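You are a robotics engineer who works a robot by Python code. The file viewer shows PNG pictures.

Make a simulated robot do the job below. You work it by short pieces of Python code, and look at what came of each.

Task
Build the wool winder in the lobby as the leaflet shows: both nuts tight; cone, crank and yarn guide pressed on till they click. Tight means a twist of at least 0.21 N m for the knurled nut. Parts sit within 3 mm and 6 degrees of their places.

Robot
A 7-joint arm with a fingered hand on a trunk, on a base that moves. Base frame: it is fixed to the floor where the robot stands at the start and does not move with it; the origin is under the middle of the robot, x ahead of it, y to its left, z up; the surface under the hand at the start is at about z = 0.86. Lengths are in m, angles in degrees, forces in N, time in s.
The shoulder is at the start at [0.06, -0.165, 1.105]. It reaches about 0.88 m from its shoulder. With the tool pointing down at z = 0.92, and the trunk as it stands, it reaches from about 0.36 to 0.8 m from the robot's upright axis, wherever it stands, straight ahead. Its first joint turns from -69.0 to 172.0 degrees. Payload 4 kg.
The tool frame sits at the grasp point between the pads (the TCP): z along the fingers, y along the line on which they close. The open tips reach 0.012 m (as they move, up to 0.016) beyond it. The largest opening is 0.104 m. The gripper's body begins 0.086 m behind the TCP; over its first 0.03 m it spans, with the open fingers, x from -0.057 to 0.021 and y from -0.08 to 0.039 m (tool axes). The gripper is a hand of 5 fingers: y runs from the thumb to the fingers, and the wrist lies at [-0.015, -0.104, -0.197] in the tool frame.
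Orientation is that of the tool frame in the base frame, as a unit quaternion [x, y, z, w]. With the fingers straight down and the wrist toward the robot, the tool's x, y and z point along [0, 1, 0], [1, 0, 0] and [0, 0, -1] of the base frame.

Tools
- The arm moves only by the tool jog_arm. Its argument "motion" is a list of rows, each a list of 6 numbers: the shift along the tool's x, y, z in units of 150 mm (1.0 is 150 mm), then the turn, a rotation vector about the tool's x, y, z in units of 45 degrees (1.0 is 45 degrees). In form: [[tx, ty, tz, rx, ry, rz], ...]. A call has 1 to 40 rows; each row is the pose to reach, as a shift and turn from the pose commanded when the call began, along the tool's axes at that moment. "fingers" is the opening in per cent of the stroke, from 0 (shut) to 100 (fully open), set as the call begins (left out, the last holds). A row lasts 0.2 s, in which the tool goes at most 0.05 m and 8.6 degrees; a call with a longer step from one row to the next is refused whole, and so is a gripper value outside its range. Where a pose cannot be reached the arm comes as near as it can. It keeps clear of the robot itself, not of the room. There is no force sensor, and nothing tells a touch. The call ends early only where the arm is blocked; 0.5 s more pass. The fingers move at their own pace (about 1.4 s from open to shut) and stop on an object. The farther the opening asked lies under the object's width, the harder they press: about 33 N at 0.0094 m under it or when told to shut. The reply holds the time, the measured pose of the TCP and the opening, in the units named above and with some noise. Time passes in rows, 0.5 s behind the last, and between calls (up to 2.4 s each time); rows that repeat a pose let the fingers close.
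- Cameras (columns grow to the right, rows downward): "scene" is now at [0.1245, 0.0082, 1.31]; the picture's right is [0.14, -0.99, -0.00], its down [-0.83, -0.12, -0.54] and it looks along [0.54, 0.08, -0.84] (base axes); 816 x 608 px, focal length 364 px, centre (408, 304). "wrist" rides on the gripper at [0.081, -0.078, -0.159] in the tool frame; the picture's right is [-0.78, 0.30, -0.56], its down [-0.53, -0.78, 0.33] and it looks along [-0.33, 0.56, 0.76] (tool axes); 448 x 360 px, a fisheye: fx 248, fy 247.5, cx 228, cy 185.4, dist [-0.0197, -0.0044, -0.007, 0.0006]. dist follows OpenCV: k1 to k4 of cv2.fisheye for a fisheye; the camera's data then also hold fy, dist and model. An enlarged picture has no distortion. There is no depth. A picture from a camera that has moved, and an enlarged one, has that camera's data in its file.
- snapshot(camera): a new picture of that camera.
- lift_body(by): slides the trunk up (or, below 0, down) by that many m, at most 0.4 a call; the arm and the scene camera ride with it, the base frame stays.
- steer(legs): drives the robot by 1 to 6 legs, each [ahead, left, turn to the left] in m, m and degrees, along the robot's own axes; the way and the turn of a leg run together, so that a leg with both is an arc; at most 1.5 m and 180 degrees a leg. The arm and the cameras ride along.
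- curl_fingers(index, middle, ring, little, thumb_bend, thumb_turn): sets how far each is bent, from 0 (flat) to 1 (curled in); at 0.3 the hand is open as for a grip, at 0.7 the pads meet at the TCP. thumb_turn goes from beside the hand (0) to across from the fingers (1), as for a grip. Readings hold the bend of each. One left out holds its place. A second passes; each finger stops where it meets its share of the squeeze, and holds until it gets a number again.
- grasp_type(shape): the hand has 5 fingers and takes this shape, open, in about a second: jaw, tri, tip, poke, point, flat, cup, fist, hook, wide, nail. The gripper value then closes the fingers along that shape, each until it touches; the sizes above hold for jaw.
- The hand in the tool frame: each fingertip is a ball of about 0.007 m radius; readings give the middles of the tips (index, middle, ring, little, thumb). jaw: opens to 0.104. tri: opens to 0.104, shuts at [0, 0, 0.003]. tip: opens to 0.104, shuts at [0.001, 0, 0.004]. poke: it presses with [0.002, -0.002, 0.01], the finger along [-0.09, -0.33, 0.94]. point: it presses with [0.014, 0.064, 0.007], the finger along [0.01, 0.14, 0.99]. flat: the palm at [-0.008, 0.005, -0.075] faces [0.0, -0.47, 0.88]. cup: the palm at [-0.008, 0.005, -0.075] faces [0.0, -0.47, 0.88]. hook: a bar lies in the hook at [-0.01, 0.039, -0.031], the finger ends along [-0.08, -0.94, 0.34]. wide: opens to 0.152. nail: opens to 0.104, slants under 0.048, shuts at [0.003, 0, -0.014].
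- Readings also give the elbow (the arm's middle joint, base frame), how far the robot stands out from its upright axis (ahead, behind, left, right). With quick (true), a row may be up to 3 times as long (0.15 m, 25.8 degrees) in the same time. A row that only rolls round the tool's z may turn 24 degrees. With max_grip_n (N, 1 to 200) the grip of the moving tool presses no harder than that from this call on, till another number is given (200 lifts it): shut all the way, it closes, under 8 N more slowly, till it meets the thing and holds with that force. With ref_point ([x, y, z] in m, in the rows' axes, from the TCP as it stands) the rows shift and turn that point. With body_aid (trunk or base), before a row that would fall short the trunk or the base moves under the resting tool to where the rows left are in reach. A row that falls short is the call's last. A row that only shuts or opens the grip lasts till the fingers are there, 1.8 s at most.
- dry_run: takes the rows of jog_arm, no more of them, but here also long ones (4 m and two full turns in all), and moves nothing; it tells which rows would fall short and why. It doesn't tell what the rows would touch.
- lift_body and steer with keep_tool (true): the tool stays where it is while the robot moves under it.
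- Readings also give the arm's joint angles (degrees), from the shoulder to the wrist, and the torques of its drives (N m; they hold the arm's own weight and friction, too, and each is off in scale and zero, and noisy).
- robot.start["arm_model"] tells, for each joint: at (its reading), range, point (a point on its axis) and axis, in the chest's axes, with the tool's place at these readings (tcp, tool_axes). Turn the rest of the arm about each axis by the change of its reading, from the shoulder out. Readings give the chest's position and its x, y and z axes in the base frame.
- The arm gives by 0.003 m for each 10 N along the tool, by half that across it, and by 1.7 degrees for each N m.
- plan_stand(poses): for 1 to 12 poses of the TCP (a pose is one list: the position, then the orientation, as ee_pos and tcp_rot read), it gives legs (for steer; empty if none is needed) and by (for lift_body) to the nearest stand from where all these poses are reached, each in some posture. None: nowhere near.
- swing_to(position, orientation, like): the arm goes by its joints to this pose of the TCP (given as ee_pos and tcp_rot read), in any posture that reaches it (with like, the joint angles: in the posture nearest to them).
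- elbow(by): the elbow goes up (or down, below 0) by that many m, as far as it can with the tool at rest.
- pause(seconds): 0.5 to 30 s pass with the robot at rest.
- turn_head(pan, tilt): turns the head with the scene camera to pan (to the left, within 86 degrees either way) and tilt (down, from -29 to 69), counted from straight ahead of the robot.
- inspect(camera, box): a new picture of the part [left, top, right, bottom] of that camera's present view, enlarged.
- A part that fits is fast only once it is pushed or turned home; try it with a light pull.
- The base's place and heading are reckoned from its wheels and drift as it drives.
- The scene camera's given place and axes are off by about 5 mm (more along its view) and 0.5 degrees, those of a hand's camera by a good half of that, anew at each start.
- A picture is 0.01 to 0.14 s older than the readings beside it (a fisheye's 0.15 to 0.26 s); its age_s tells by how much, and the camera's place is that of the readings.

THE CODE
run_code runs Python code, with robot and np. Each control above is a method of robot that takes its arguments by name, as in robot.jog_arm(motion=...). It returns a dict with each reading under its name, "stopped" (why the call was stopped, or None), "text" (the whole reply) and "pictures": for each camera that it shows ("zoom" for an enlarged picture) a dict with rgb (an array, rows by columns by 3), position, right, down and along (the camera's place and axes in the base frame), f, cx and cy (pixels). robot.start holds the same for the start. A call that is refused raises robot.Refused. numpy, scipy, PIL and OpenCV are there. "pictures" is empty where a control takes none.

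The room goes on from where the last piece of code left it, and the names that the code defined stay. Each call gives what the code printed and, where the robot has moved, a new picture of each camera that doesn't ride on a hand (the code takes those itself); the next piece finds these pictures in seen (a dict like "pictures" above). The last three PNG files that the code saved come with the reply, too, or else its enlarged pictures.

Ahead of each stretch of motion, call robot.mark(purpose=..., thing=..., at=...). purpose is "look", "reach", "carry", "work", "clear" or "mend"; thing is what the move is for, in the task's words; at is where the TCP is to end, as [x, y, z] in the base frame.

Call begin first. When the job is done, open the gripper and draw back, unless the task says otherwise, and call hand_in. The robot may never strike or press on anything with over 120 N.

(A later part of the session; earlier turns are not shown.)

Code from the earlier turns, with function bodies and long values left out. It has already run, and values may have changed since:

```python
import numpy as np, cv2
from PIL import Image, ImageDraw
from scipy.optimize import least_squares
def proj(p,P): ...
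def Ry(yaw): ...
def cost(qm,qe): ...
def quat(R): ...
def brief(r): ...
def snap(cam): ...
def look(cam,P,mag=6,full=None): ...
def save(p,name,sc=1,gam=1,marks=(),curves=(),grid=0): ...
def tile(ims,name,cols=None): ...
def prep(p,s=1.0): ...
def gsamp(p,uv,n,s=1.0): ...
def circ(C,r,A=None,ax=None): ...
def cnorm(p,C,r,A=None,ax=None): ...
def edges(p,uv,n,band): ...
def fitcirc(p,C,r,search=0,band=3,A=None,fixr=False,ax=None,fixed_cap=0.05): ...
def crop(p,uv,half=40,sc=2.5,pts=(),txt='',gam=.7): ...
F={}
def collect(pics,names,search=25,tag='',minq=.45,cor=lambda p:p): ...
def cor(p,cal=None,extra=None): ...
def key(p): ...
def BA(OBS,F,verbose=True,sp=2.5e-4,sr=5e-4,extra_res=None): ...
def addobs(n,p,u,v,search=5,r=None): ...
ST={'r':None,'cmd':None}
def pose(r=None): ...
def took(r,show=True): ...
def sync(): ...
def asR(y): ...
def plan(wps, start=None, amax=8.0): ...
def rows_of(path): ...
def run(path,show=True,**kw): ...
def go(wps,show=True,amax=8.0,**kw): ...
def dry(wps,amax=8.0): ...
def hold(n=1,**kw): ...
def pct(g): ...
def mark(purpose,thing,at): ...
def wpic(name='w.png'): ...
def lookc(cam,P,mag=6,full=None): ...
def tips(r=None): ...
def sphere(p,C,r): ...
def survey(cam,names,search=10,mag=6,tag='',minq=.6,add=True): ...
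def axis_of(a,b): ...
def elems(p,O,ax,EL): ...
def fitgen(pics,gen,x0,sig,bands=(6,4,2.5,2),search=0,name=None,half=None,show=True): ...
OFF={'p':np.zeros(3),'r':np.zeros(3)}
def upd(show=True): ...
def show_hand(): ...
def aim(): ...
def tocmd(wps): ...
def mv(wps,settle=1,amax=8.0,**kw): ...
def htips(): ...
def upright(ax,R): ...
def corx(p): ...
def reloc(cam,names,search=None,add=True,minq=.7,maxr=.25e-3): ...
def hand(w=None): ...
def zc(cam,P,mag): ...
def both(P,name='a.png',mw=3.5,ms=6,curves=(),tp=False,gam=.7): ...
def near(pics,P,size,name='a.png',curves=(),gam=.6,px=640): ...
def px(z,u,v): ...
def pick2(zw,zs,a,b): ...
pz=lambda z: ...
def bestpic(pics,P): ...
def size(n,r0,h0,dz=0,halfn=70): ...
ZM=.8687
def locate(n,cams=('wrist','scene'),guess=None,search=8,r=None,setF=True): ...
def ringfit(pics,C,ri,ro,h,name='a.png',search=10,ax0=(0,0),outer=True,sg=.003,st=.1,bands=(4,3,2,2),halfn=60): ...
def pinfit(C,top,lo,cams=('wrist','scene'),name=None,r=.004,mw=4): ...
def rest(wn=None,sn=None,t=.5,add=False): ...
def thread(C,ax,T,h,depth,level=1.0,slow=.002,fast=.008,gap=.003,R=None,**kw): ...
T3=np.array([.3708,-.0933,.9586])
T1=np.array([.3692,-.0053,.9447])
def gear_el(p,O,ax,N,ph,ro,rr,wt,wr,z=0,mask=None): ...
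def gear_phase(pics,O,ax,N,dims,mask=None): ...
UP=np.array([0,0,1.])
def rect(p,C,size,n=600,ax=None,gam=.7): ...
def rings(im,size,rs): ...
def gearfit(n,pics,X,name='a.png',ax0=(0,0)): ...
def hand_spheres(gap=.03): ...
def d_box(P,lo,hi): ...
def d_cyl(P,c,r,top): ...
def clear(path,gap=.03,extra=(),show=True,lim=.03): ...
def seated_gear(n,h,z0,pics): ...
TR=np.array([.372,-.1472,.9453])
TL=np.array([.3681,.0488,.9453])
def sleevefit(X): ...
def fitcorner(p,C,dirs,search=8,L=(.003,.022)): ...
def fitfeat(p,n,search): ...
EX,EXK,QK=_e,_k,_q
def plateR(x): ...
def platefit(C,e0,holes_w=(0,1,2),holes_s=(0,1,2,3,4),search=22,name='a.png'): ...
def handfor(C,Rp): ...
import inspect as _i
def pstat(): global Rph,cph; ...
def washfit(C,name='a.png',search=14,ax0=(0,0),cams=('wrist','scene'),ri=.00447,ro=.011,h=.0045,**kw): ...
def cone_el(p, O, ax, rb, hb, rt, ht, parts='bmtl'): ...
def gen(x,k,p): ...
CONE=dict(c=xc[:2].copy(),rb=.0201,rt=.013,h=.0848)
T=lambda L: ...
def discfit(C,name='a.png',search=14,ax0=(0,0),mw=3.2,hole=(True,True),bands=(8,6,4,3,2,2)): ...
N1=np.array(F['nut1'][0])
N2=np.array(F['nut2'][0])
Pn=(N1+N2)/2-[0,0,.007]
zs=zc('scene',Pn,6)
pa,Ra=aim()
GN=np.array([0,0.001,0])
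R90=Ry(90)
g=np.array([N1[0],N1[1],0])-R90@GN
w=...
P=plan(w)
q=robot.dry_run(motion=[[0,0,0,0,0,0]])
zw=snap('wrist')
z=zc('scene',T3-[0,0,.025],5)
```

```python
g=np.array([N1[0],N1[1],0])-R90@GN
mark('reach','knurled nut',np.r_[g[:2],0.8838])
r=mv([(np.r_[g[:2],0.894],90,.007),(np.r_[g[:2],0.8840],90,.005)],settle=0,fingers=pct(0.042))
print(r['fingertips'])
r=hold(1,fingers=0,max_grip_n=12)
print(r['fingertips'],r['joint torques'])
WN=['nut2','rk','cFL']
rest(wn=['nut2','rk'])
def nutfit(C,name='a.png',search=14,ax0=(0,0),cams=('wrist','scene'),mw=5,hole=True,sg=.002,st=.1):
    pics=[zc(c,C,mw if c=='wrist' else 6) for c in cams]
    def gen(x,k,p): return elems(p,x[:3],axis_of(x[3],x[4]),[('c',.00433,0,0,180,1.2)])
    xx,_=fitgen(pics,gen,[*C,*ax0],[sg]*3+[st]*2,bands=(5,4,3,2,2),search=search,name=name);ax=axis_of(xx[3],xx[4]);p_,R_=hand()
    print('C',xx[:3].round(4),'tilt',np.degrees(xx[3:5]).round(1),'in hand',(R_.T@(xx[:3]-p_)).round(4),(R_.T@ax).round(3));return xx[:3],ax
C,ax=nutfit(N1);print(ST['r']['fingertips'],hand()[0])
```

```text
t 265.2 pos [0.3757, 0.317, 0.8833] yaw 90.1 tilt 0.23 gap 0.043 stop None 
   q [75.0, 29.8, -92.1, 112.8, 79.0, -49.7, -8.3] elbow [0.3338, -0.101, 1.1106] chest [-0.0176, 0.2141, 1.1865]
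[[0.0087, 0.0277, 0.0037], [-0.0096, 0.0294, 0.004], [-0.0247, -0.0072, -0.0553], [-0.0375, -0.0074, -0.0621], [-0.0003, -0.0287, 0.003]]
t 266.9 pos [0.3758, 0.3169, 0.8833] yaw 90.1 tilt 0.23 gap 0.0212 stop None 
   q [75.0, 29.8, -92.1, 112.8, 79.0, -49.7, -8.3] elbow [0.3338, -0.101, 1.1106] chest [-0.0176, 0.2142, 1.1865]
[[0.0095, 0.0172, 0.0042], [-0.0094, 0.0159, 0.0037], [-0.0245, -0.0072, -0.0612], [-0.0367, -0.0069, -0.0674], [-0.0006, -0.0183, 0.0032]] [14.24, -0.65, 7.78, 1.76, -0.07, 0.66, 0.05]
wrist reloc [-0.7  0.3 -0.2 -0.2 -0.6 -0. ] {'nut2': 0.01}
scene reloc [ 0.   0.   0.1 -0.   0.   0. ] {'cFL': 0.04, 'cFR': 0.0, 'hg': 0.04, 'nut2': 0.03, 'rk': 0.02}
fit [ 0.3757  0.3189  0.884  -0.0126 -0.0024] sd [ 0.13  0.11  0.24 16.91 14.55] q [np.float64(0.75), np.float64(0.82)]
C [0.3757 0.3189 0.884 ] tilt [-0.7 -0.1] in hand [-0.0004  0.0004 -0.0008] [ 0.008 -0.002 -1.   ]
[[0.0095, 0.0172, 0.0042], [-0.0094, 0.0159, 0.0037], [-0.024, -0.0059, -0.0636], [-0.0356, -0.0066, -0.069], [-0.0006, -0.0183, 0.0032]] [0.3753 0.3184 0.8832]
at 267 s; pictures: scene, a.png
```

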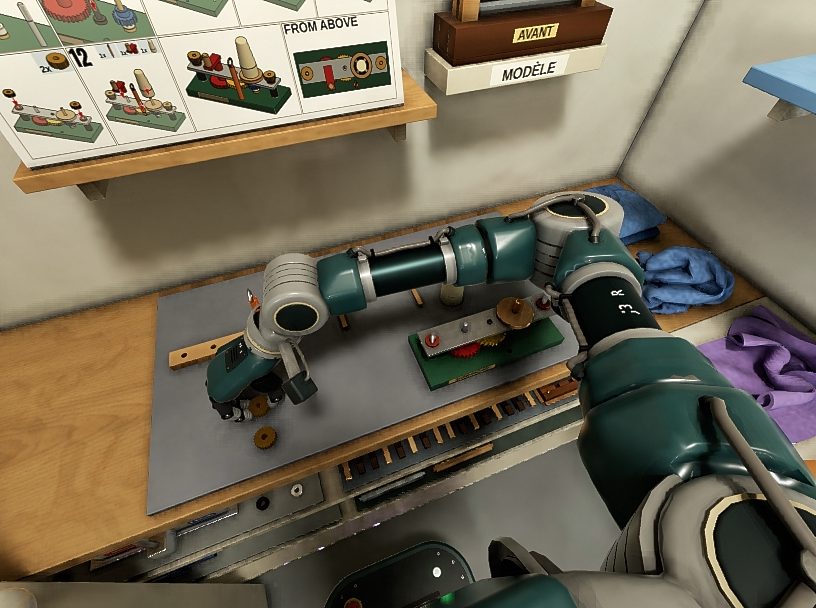

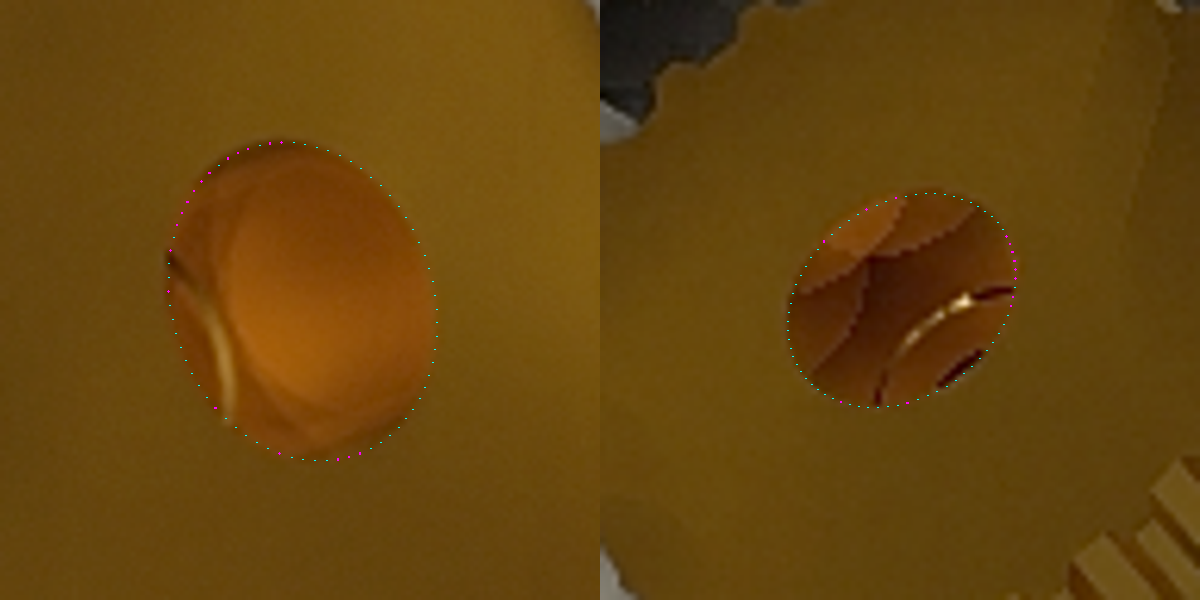

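```python
p_,R_=hand();ch=R_.T@(C-p_);pa,Ra=aim();HN=.015
R165=Ry(165)
tg=TL+[0,0,.005+HN]-R165@ch
w=[(pa+[0,0,.012],Ra,.008),(pa+[0,-.02,.06],100,.025,.02),(np.r_[tg[:2]+[0,.04],0.985],160,.035,.025),(tg,165,.012)]
P=plan(w);clear(P,0.03,lim=.05);dry(tocmd(w))
mark('carry','knurled nut',tg)
r=mv(w,settle=0)
WN=['nut2','plK','hg','rk'];SN=['cFL','cBL','cFR','hg','nut2','rk','plK']
rest();upd()
zw=snap('wrist');save(zw,'w.png',2,.6)
both(TL+[0,0,.008],'b.png',mw=3.5,ms=6,curves=[circ(TL,.003)])
```

```text
clearance mm (row, sphere): {'shelf': (35, 14, 0), 'sL': (15, 14, 25), 'h1': (42, 14, 21)} of 15
every row is in reach
fingertips at the last pose, as now bent (base frame): [[0.35, 0.044, 0.96], [0.356, 0.061, 0.96], [0.381, 0.07, 1.028], [0.385, 0.081, 1.033], [0.387, 0.044, 0.961]]
t 270.9 pos [0.3689, 0.0476, 0.963] yaw 165.3 tilt 0.23 gap 0.0204 stop None 
   q [78.7, 51.9, -80.4, 105.0, 118.5, -105.5, -107.2] elbow [0.2605, -0.2035, 1.1491] chest [-0.017, 0.212, 1.1898]
wrist reloc [-1.1  2.6 -0.8 -1.5 -1.1 -0.7] {'plK': 0.02}
scene reloc [-0.  -0.  -0.2  0.1  0.2 -0. ] {'cFL': 0.11, 'cFR': 0.04, 'hg': 0.11, 'nut2': 0.03, 'rk': 0.04, 'plK': 0.44}
hand [0.3707 0.0456 0.9611] yaw 165.23 down [0.   0.23] off [ 1.5 -3.6 -3. ] [ 0.28  0.08 -0.03]
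at 271 s; pictures: scene, w.png, b.png
```

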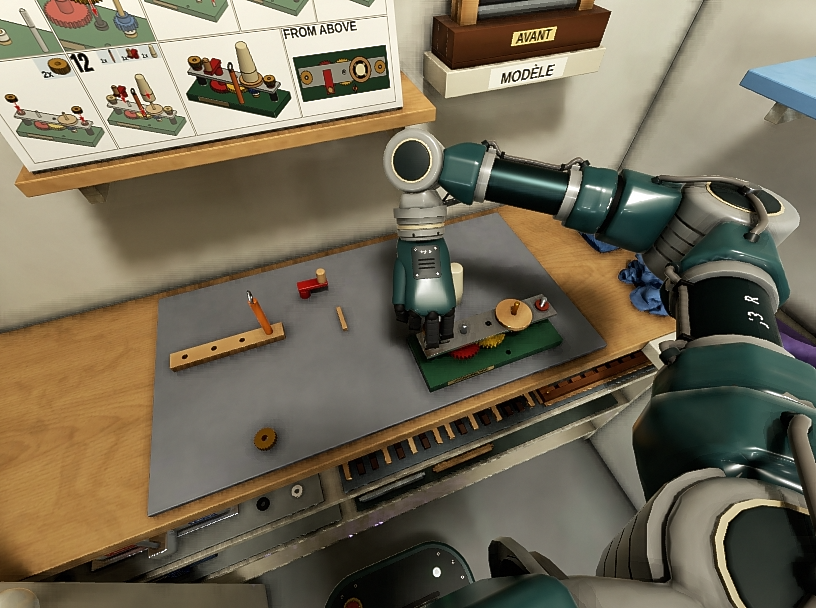

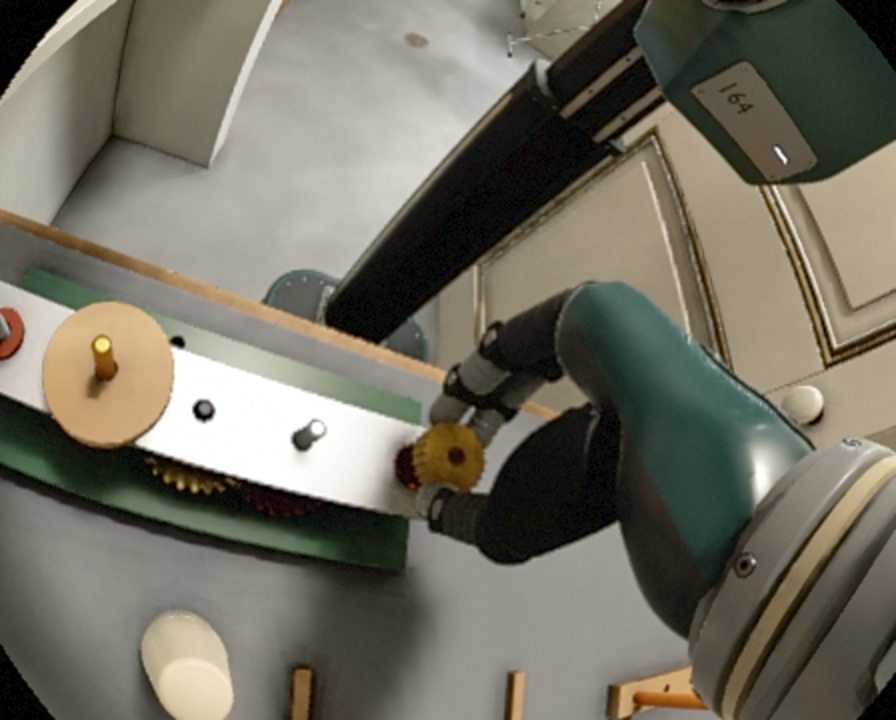

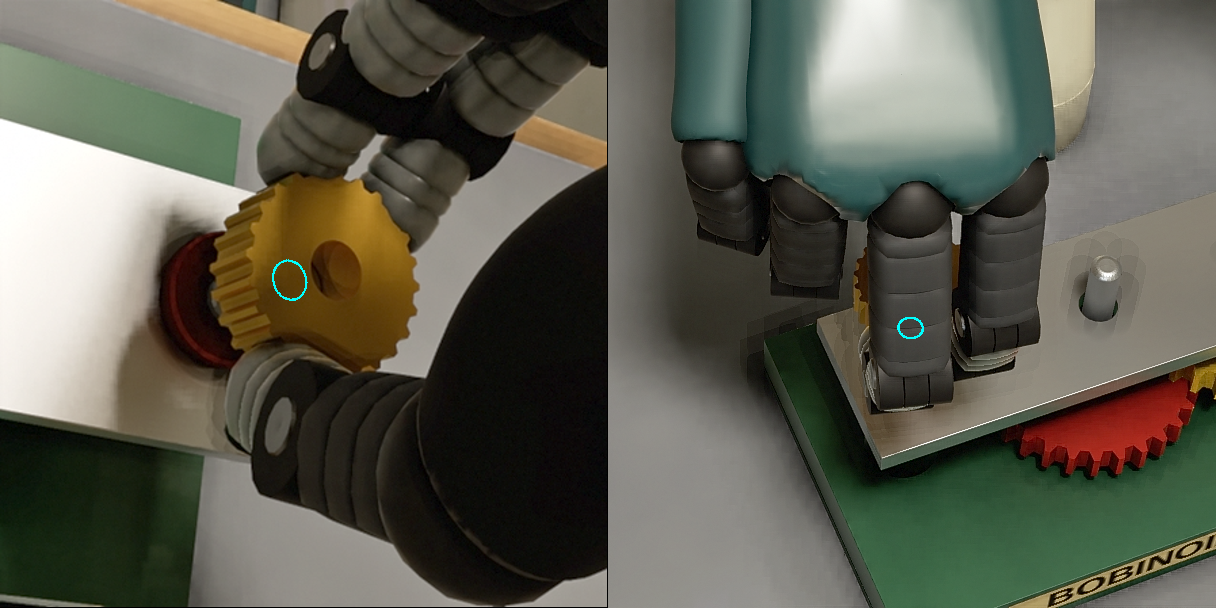

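```python
reloc('scene',['cFL','cBL','cFR','hg','nut2','rk'],add=False)
cand={'plK':([0.3707,-0.0503,0.9247],.00495),'dsk':([0.3708,-0.0933,0.9320],.02875),'brT':(T3,.003),'stT':(T1,.003),'wR':([0.372,-0.1472,0.9283],.011),'sR':(TR,.00297)}
ims=[]
for n,(P_,r_) in cand.items():
    P_=np.array(P_)
    for cam in ('scene','wrist'):
        try:
            z=zc(cam,P_,6 if (cam=='scene' or r_<.02) else 3);f=fitcirc(z,P_,r_,10);hf=int(max(30,.8*np.ptp(f['E'],axis=0).max()))
            ims.append(crop(z,f['uv'],hf,100/hf,f['E'],'%s r%.2f q%.2f'%(n,f['r']*1e3,f['q'])));print(n,cam,((f['C']-P_)*1e3).round(2),round(f['r']*1e3,2),round(f['q'],2))
        except Exception as e: print(n,cam,'fail',e)
tile(ims,'a.png',6)
```

```text
scene reloc [-0.1 -0.  -0.1  0.1  0.3 -0.1] {'cFL': 0.05, 'cFR': 0.06, 'hg': 0.04, 'nut2': 0.01, 'rk': 0.02}
plK scene [-0.07  0.56  0.  ] 5.05 0.9
plK wrist [-0.01 -0.    0.  ] 5.05 1.0
dsk scene [-0.12 -0.15  0.  ] 28.98 0.95
dsk wrist [-0.17 -0.3   0.  ] 28.71 0.77
brT scene [-0.06  0.07  0.  ] 3.1 0.63
brT wrist [-0.21  0.2   0.  ] 2.84 0.5
stT scene [-0.88  0.47  0.  ] 2.68 0.98
stT wrist [-0.12 -0.78  0.  ] 2.83 0.47
wR scene [ 0.39 -0.99  0.  ] 11.02 0.87
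wR wrist [-0.25 -0.45  0.  ] 10.92 0.55
sR scene [ 0.   -0.23  0.  ] 2.97 0.97
sR wrist [0.48 0.2  0.  ] 2.88 0.35
at 271 s; pictures: a.png
```

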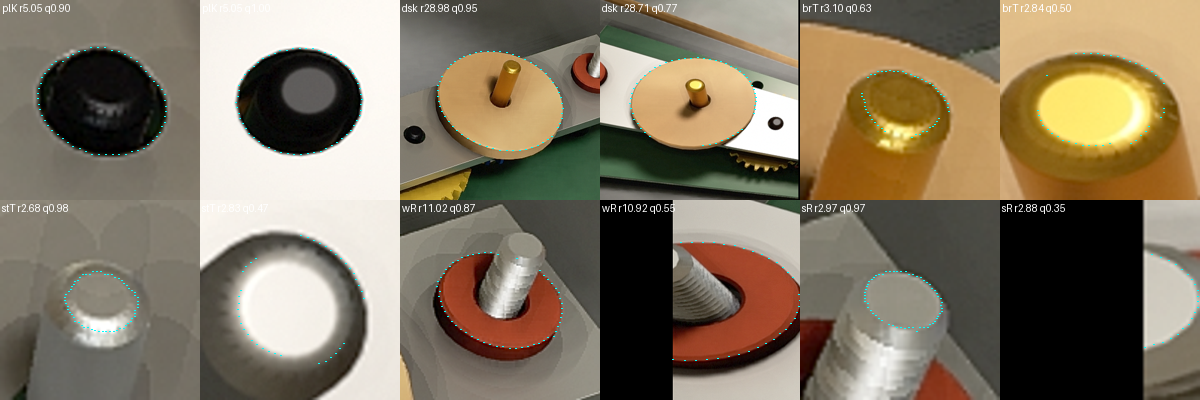

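```python
F['plK'][0]=np.array([0.37063,-0.04974,0.9247]);F['dsk']=[np.array([0.37068,-0.09345,0.9320]),.0288]
F['stT']=[np.array([0.3687,-0.0051,0.9447]),.0024];F['brT']=[T3.copy(),.0024];F['coT']=[np.r_[CONE['c'],ZM+.0838],.0127]
for names in (['plK','cBL','cFL','hg','dsk','coT'],['plK','cBL','cFL','dsk','stT','brT','coT']):
    ims=reloc('wrist',names,add=False,minq=.5,maxr=.0005);print(hand()[0],aim()[0])
tile(ims,'a.png',8)
```

```text
wrist reloc [-0.5  2.8 -2.6  3.7  3.9 -5. ] {'cBL': 0.8, 'cFL': 0.38, 'hg': 0.21, 'dsk': 0.4}
[0.3706 0.046  0.9635] [0.3707 0.0456 0.9611]
wrist reloc [ 0.2  2.  -2.5  0.9  1.  -6.4] {'cBL': 0.91, 'cFL': 0.38, 'dsk': 0.41, 'brT': 0.18}
[0.3704 0.046  0.9637] [0.3707 0.0456 0.9611]
at 271 s; pictures: a.png
```

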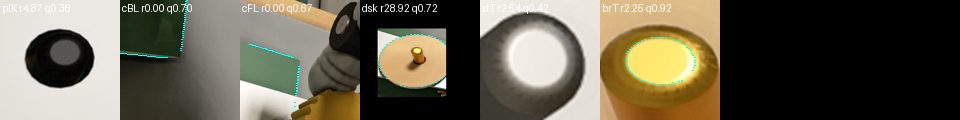

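```python
import dis,io
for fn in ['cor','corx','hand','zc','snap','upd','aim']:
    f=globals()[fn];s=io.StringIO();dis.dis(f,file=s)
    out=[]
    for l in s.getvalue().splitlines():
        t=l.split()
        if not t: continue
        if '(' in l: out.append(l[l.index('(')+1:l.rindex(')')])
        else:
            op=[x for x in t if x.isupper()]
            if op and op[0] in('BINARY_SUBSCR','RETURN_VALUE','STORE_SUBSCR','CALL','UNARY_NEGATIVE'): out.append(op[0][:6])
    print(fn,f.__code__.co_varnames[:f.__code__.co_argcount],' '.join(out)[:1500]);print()
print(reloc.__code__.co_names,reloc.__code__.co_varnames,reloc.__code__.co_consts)
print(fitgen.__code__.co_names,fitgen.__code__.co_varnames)
```

```text
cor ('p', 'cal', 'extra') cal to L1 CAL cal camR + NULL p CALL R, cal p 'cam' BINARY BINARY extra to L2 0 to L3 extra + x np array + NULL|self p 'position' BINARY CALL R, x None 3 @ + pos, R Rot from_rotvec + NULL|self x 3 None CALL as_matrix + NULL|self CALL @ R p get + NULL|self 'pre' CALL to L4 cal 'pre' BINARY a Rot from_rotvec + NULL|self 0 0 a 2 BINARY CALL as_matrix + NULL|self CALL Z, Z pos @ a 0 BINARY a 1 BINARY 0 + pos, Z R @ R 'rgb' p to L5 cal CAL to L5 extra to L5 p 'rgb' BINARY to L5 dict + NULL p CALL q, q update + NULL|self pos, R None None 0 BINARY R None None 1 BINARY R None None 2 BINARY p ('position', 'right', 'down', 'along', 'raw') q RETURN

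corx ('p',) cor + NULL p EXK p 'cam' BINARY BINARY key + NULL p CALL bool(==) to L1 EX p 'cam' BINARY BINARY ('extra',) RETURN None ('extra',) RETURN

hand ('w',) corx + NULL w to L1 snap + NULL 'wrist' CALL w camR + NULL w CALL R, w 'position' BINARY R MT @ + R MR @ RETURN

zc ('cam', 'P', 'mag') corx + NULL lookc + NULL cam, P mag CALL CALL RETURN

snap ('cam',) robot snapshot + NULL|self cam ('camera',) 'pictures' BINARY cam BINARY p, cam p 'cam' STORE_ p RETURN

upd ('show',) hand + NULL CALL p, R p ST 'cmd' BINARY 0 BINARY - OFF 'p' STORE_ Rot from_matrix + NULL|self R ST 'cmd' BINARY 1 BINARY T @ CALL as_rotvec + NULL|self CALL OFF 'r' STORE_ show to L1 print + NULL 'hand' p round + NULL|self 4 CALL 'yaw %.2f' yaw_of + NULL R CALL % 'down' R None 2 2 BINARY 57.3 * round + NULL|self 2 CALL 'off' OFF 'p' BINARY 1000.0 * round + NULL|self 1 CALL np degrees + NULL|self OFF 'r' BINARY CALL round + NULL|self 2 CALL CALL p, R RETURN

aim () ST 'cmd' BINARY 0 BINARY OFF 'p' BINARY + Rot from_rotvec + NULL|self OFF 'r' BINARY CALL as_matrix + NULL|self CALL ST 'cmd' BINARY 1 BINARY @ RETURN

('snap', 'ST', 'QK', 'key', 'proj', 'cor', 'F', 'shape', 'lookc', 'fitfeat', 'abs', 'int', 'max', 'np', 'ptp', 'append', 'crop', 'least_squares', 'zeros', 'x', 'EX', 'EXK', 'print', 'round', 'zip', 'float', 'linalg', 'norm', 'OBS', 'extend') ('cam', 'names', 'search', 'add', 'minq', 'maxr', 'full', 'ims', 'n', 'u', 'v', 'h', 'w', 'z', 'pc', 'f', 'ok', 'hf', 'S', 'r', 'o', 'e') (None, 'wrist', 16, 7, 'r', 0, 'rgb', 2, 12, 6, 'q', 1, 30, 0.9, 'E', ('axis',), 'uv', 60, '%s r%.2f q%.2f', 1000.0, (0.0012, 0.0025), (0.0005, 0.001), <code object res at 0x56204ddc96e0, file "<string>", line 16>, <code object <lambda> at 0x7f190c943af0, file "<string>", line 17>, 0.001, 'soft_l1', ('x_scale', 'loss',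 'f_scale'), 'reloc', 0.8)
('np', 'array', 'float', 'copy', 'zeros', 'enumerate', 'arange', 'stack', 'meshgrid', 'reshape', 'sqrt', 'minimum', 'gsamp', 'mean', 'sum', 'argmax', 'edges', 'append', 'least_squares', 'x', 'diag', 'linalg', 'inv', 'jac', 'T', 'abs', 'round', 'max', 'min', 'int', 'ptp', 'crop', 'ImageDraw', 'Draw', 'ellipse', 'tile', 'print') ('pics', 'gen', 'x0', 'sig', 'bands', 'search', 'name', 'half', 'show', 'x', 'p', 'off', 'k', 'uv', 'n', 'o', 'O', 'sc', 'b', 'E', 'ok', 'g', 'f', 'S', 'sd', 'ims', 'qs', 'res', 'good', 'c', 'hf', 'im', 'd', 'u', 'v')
at 271 s; pictures: none, as the robot has not moved
```

```python
def seg(p,A,B,n=24):
    uv=proj(p,np.linspace(A,B,n));t=uv[-1]-uv[0];t/=np.linalg.norm(t);return uv,np.tile([t[1],-t[0]],(n,1))
def cat(L): return np.concatenate([l[0] for l in L]),np.concatenate([l[1] for l in L])
PL=np.array([0.37063,-0.04974,np.radians(1.0)])
def plP(x,a,b,z=0): c,s=np.cos(x[2]),np.sin(x[2]);return np.array([x[0]+c*a-s*b,x[1]+s*a+c*b,0.9247+z])
def plate_el(p,x,ys=((-.02,.04),),far=None):
    L=[elems(p,plP(x,0,0),UP,[('c',.00503,0,0,180,1.2)])]
    c=p['position'];sn=np.sign((c-plP(x,0,0))[0])
    for a,b in ys:
        L.append(seg(p,plP(x,-sn*.0219,a,-.0001),plP(x,-sn*.0219,b,-.0001)))
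        L.append(seg(p,plP(x,sn*.0219,a,-.0059),plP(x,sn*.0219,b,-.0059)))
    return cat(L)
zs=zc('scene',plP(PL,0,-0.02),4.5)
def gen(x,k,p): return cat([plate_el(p,x,((-.018,.055),(-.11,-.075))),seg(p,plP(x,-.02,-.1139),plP(x,.02,-.1139))])
PL,_=fitgen([zs],gen,PL,[.001,.001,.02],bands=(5,4,3,2,2),name='a.png');print(PL[:2],np.degrees(PL[2]))
BC={k:np.array(F[k][0]) for k in('cFL','cFR','cBL','cBR')}
def lerp(a,b,t): return a+(b-a)*t
def wfit(views,x0=None,sig=(.003,.008),bands=(14,10,7,5,3,2,2),search=0,name='b.png'):
    raws=[lookc('wrist',P_,m) for P_,m,_ in views]
    for r_ in raws: r_['cam']='wrist'
    if x0 is None: x0=EX['wrist'].copy() if EXK['wrist']==key(raws[0]) else np.zeros(6)
    def gen(x,k,p): return views[k][2](cor(raws[k],extra=x))
    xx,ims=fitgen([cor(r_,extra=x0) for r_ in raws],gen,x0,[sig[0]]*3+[sig[1]]*3,bands=bands,search=search,name=name)
    EX['wrist']=np.array(xx);EXK['wrist']=key(raws[0]);print(hand()[0].round(4),aim()[0].round(4));return xx
reloc('wrist',['plK'],add=False,search=60)
v1=lambda p:cat([plate_el(p,PL,((-.012,.065),)),elems(p,np.r_[T1[:2]+[-.0002,0],.9247],UP,[('l',.004,.004,.017)])])
v2=lambda p:cat([elems(p,F['dsk'][0],UP,[('c',.0288,0,180,100)]),elems(p,np.r_[T3[:2],.9327],UP,[('l',.004,.004,.022)])])
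v3=lambda p:cat([seg(p,lerp(BC['cBL'],BC['cBR'],.01),lerp(BC['cBL'],BC['cBR'],.25)),seg(p,lerp(BC['cBL'],BC['cFL'],.03),lerp(BC['cBL'],BC['cFL'],.2)),seg(p,lerp(BC['cFL'],BC['cFR'],.01),lerp(BC['cFL'],BC['cFR'],.25)),seg(p,lerp(BC['cFL'],BC['cBL'],.02),lerp(BC['cFL'],BC['cBL'],.16))])
VW=[(plP(PL,0,.025),2.6,v1),(F['dsk'][0],3.5,v2),(np.array([.365,.04,.887]),3,v3)]
xw=wfit(VW)
```

```text
fit [ 0.3706 -0.0498  0.0146] sd [0.05 0.07 0.81] q [np.float64(0.95)]
[ 0.3706 -0.0498] 0.838744183842252
wrist reloc [-0.7  2.7 -0.5 -1.5 -0.7 -0.7] {'plK': 0.02}
fit [-0.0016  0.0026 -0.0028  0.0023  0.0077 -0.0059] sd [0.28 0.27 0.11 1.01 1.19 1.  ] q [np.float64(0.96), np.float64(0.48), np.float64(0.96)]
[0.3709 0.0456 0.9635] [0.3707 0.0456 0.9611]
at 271 s; pictures: a.png, b.png
```

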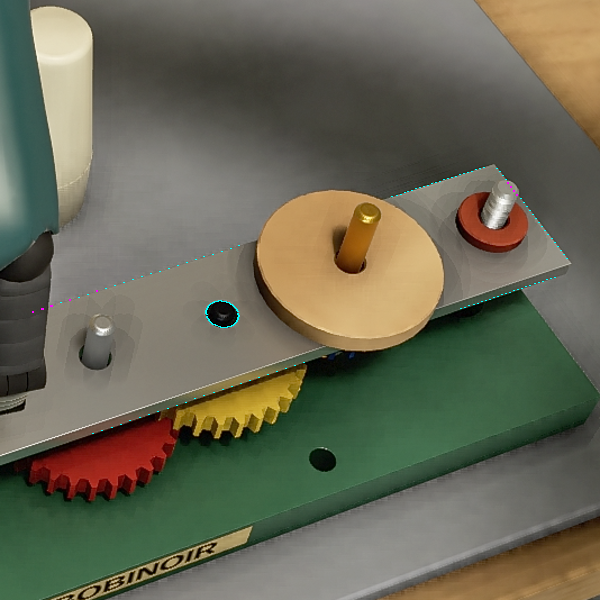

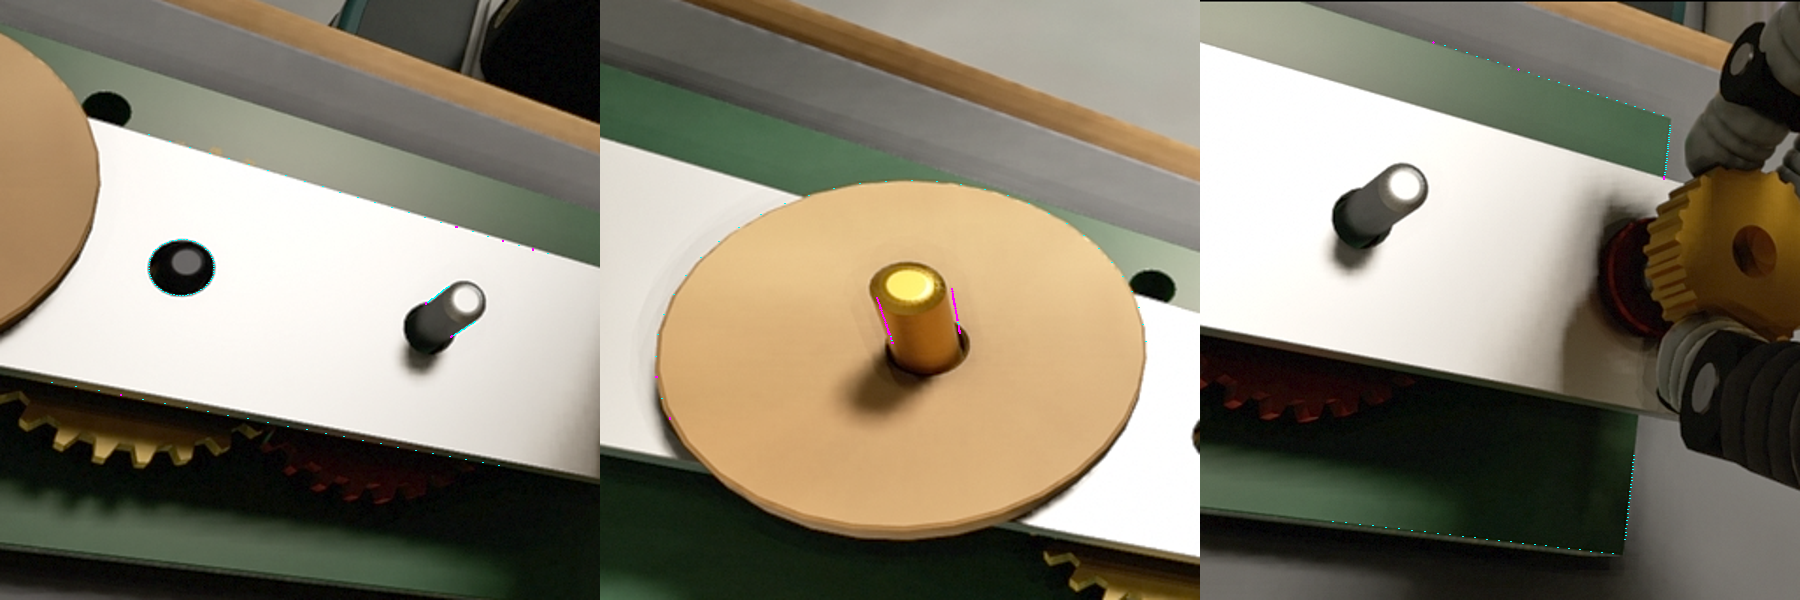

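```python
upd()
p_,R_=hand();C0=p_+R_@ch
z=zc('wrist',C0,6);f=fitcirc(z,C0,.00433,10,ax=-R_[:,2]);print('in hand',(R_.T@(f['C']-p_)).round(4),f['r'],f['q'],ch)
OFFY={165:OFF['p'].copy()};OFFR={165:OFF['r'].copy()}
C=f['C'];ax=-R_[:,2]
zz=zc('wrist',TL,4);save(zz,'a.png',2,.6,curves=[circ(C,.00433),circ(C,.015),circ(C-ax*.0105,.015),circ(np.r_[TL[:2],.9247],.011),circ(np.r_[TL[:2],.9283],.011)])
```

```text
hand [0.3709 0.0456 0.9635] yaw 165.41 down [-0.2  0.8] off [ 1.6 -3.6 -0.6] [0.85 0.28 0.14]
in hand [-0.0009  0.0003 -0.0008] 0.004338643794778495 0.8166666666666667 [-0.0004  0.0004 -0.0008]
at 271 s; pictures: a.png
```

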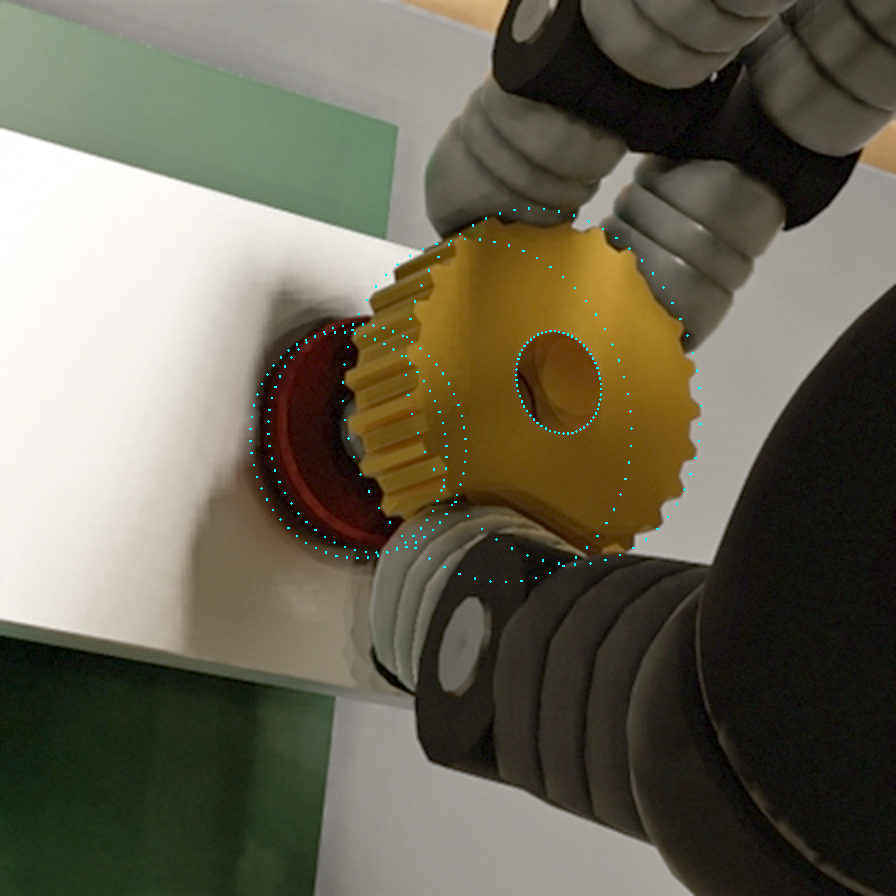

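```python
chN=R_.T@(C-p_);cb=chN+np.array([0,0,HN])
def nutpose(T,zb,yaw,cb_=None):
    R=Ry(yaw);return np.r_[T[:2],zb]-R@(cb if cb_ is None else cb_),R
w=[(*nutpose(TL,TL[2]+.002,165),.002),(*nutpose(TL,TL[2]-.003,165),.0017)]
mark('carry','knurled nut',w[-1][0])
r=mv(w,settle=0,amax=1.5)
took(robot.pause(seconds=.5),False)
reloc('wrist',['plK'],add=False,search=60);xw=wfit(VW)
p_,R_=hand();C0=p_+R_@chN
z=zc('wrist',C0,6);f=fitcirc(z,C0,.00433,10,ax=-R_[:,2]);print('nut',f['C'].round(4),'in hand',(R_.T@(f['C']-p_)).round(4),f['r'],f['q'],ST['r']['joint torques'],ST['r']['fingertips'])
C=f['C'];zz=zc('wrist',TL,4);save(zz,'a.png',2,.6,curves=[circ(C,.00433),circ(C,.015),circ(C-ax*.0105,.015),circ(np.r_[TL[:2],.9247],.011),circ(np.r_[TL[:2],.9283],.011)])
```

```text
t 272.7 pos [0.3672, 0.0493, 0.957] yaw 164.8 tilt 0.81 gap 0.0206 stop None 
   q [78.2, 51.6, -80.8, 105.9, 117.4, -104.5, -105.7] elbow [0.2625, -0.2015, 1.1462] chest [-0.0168, 0.2118, 1.1898]
wrist reloc [-0.6  1.8 -0.5 -1.1 -0.7 -0.6] {'plK': 0.01}
fit [ 0.0009  0.0059  0.0013  0.0157 -0.0121  0.0117] sd [0.29 0.32 0.13 1.2  1.39 1.3 ] q [np.float64(0.98), np.float64(0.68), np.float64(0.58)]
[0.3677 0.0494 0.9533] [0.3682 0.0478 0.9565]
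nut [0.3676 0.0504 0.954 ] in hand [-0.0009  0.0004 -0.0008] 0.004233248797319566 0.7666666666666667 [12.41, -0.23, 6.48, 0.94, 0.9, -0.03, 0.05] [[0.0078, 0.0166, 0.0041], [-0.0094, 0.0159, 0.0037], [-0.0255, -0.0042, -0.065], [-0.0365, -0.007, -0.0704], [-0.001, -0.0189, 0.0032]]
at 273 s; pictures: scene, b.png, a.png
```

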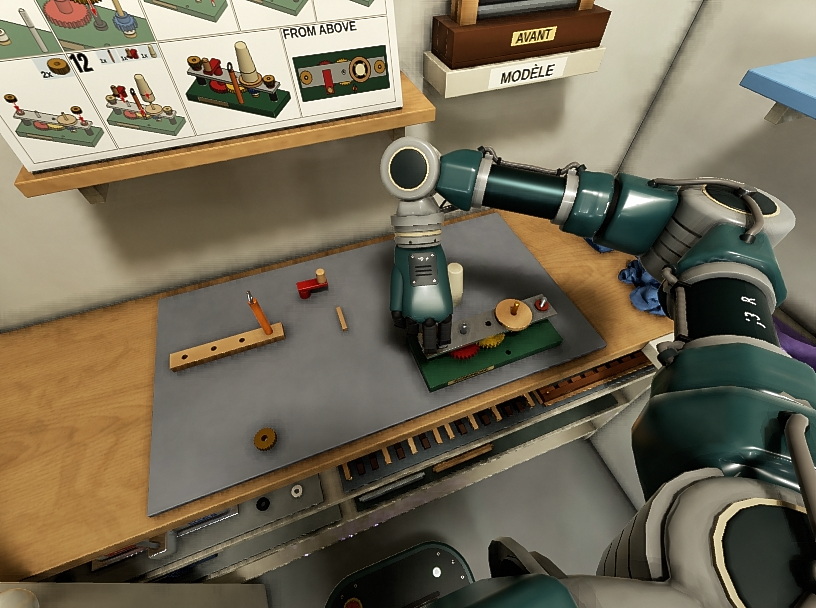

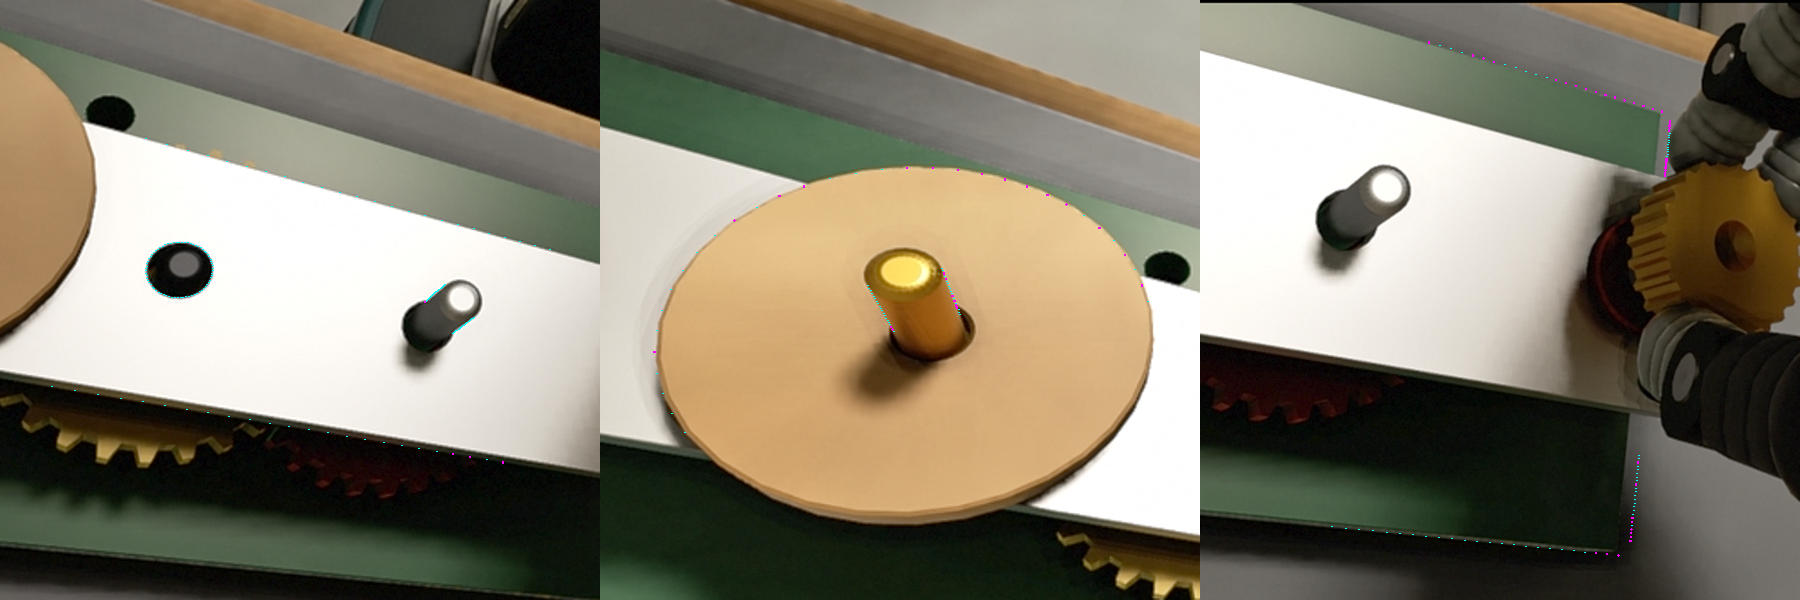

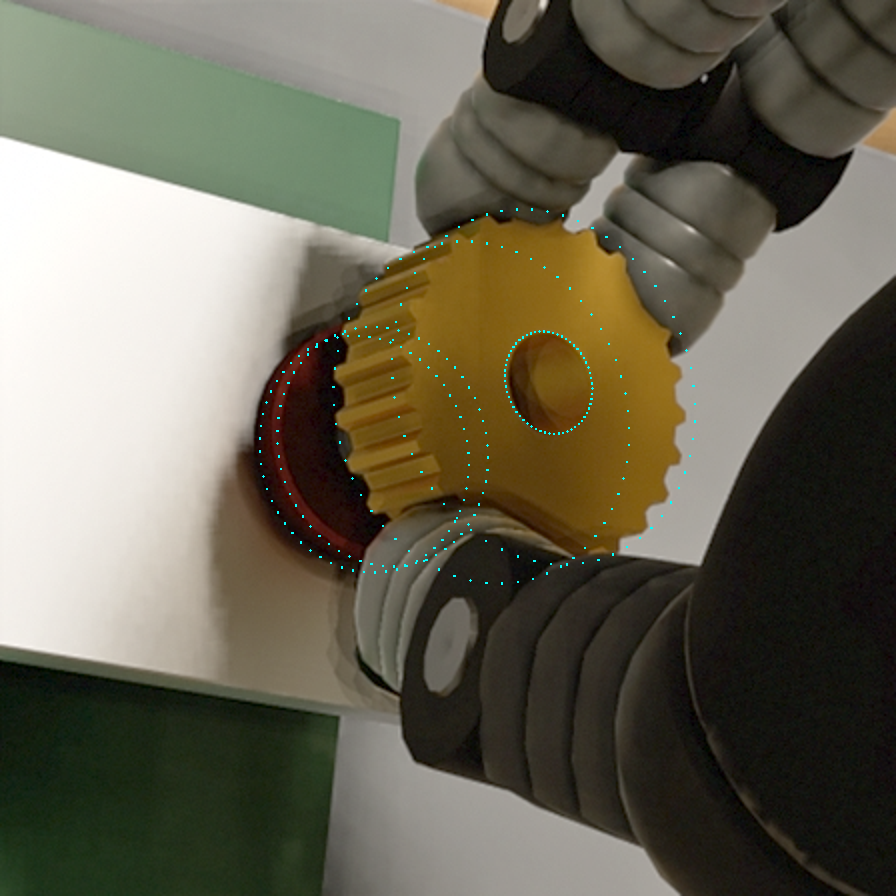

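```python
XW165=np.array([-0.0016,0.0026,-0.0028,0.0023,0.0077,-0.0059])
def shift_x0(x0,P_,r_,search=40,mag=6):
    raw=lookc('wrist',P_,mag);raw['cam']='wrist';z=cor(raw,extra=x0);f=fitcirc(z,P_,r_,search)
    S=least_squares(lambda d:np.r_[proj(cor(raw,extra=x0+np.r_[d,0,0,0]),P_)-f['uv'],d*100],np.zeros(3),x_scale=1e-3);return x0+np.r_[S.x,0,0,0]
xw=wfit(VW,x0=shift_x0(XW165,F['plK'][0],.005),bands=(8,6,4,3,2,2),sig=(.002,.004))
z=zc('scene',N2,6);im=rect(z,N2,0.04,600);print(type(im))
(im if hasattr(im,'save') else Image.fromarray(im)).save('a.png')
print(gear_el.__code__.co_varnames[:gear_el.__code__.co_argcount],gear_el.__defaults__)
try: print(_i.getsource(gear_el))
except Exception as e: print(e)
```

```text
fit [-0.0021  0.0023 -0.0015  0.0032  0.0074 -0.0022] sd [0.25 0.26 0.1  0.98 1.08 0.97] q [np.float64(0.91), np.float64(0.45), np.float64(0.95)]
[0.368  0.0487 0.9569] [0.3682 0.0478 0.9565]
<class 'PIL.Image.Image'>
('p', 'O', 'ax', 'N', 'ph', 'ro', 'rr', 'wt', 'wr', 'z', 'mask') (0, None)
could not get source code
at 273 s; pictures: b.png, a.png
```

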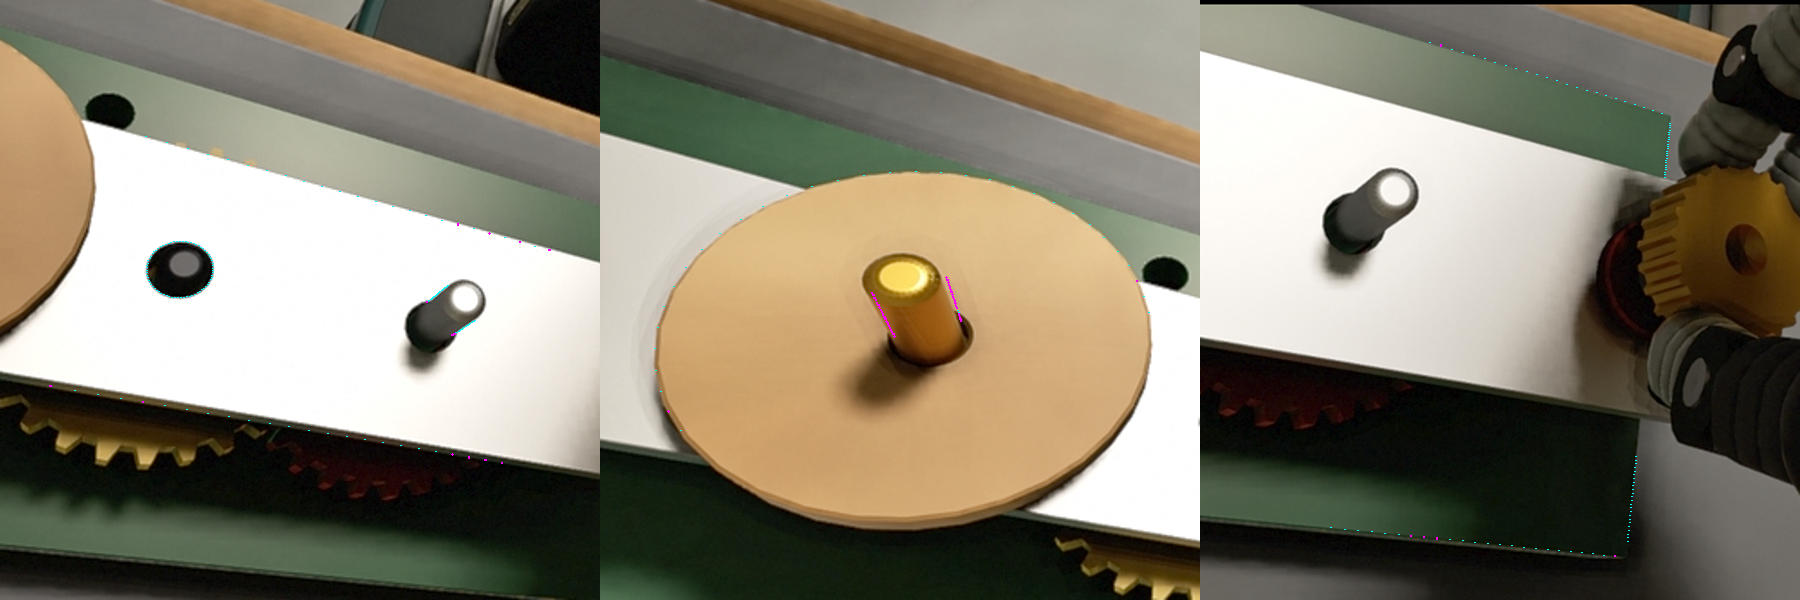

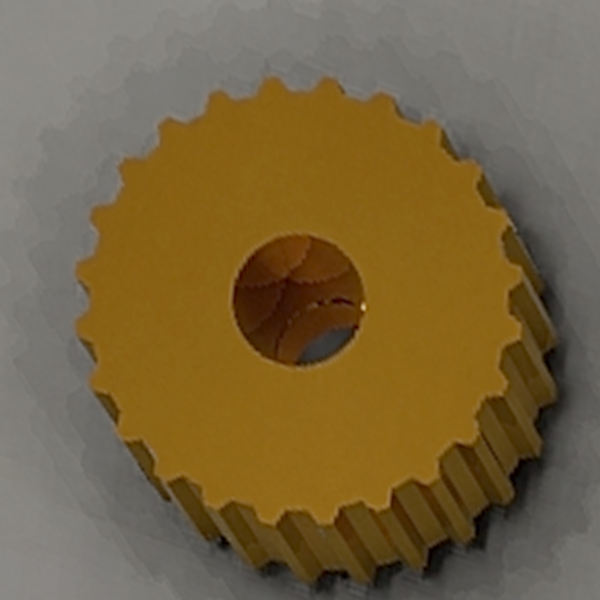

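```python
z=zc('scene',N2,6)
def gen(x,k,p): 
    a=gear_el(p,np.r_[x[:2],N2[2]],UP,24,x[2],x[3],x[4],x[5],x[6]);return cat([a,elems(p,np.r_[x[:2],N2[2]],UP,[('c',.00433,0,0,180,1.2)])])
best=max(((np.sqrt(np.minimum(gsamp(z,*gen([N2[0],N2[1],ph,.015,.0139,.0004,.001],0,z)),.05)).mean(),ph) for ph in np.linspace(0,np.pi/12,15,endpoint=False)));print(best)
xn,_=fitgen([z],gen,[N2[0],N2[1],best[1],.015,.0139,.0004,.001],[.0005,.0005,.05,.0003,.0003,.0002,.0002],bands=(3,2,2),name='a.png');print(xn*1e3)
ND=tuple(xn[3:7])
def nutfit(C,cams=('wrist',),name='b.png',ax0=(0,0),sg=.001,zsg=None,mw=5,hk=.0105):
    pics=[zc(c,C,mw if c=='wrist' else 6) for c in cams]
    f=[fitcirc(p,C,.00433,12) for p in pics]
    if f[0]['q']>.5: C=f[0]['C']
    def gen(x,k,p):
        ax=axis_of(x[3],x[4]);return cat([gear_el(p,x[:3],ax,24,x[5],*ND),elems(p,x[:3],ax,[('c',.00433,0,0,180,1.2)])])
    best=None
    for a in np.arange(-.09,.091,.03):
        for b in np.arange(-.09,.091,.03):
            for ph in np.linspace(0,np.pi/12,12,endpoint=False):
                x=[*C,ax0[0]+a,ax0[1]+b,ph];sc=sum(np.sqrt(np.minimum(gsamp(p,*gen(x,k,p)),.05)).mean() for k,p in enumerate(pics))
                if best is None or sc>best[0]: best=(sc,x)
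    xx,_=fitgen(pics,gen,best[1],[sg,sg,zsg or sg,.05,.05,.05],bands=(4,3,3,2,2),name=name);ax=axis_of(xx[3],xx[4]);p_,R_=hand()
    print('nut',xx[:3].round(4),'lean',np.degrees(xx[3:5]).round(1),'phase %.1f'%(np.degrees(xx[5])%15),'bottom',(xx[:3]-ax*HN).round(4),'in hand',(R_.T@(xx[:3]-p_)).round(4),(R_.T@ax).round(3));return xx
p_,R_=hand();xx=nutfit(p_+R_@chN)
```

```text
(np.float64(0.22339557868464657), np.float64(0.12217304763960307))
fit [0.3262 0.3159 0.1215 0.015  0.014  0.0005 0.0011] sd [0.03 0.03 2.21 0.06 0.23 0.08 0.14] q [np.float64(0.96)]
[326.1879 315.9391 121.5144  14.9973  13.9888   0.4737   1.0651]
fit [ 0.3679  0.0495  0.9577 -0.0056  0.0759  0.0587] sd [0.14 0.24 0.39 4.28 4.03 2.17] q [np.float64(0.79)]
nut [0.3679 0.0495 0.9577] lean [-0.3  4.3] phase 3.4 bottom [0.368  0.0484 0.9428] in hand [-0.0008  0.0002 -0.0009] [-0.071  0.021 -0.997]
at 273 s; pictures: a.png, b.png
```

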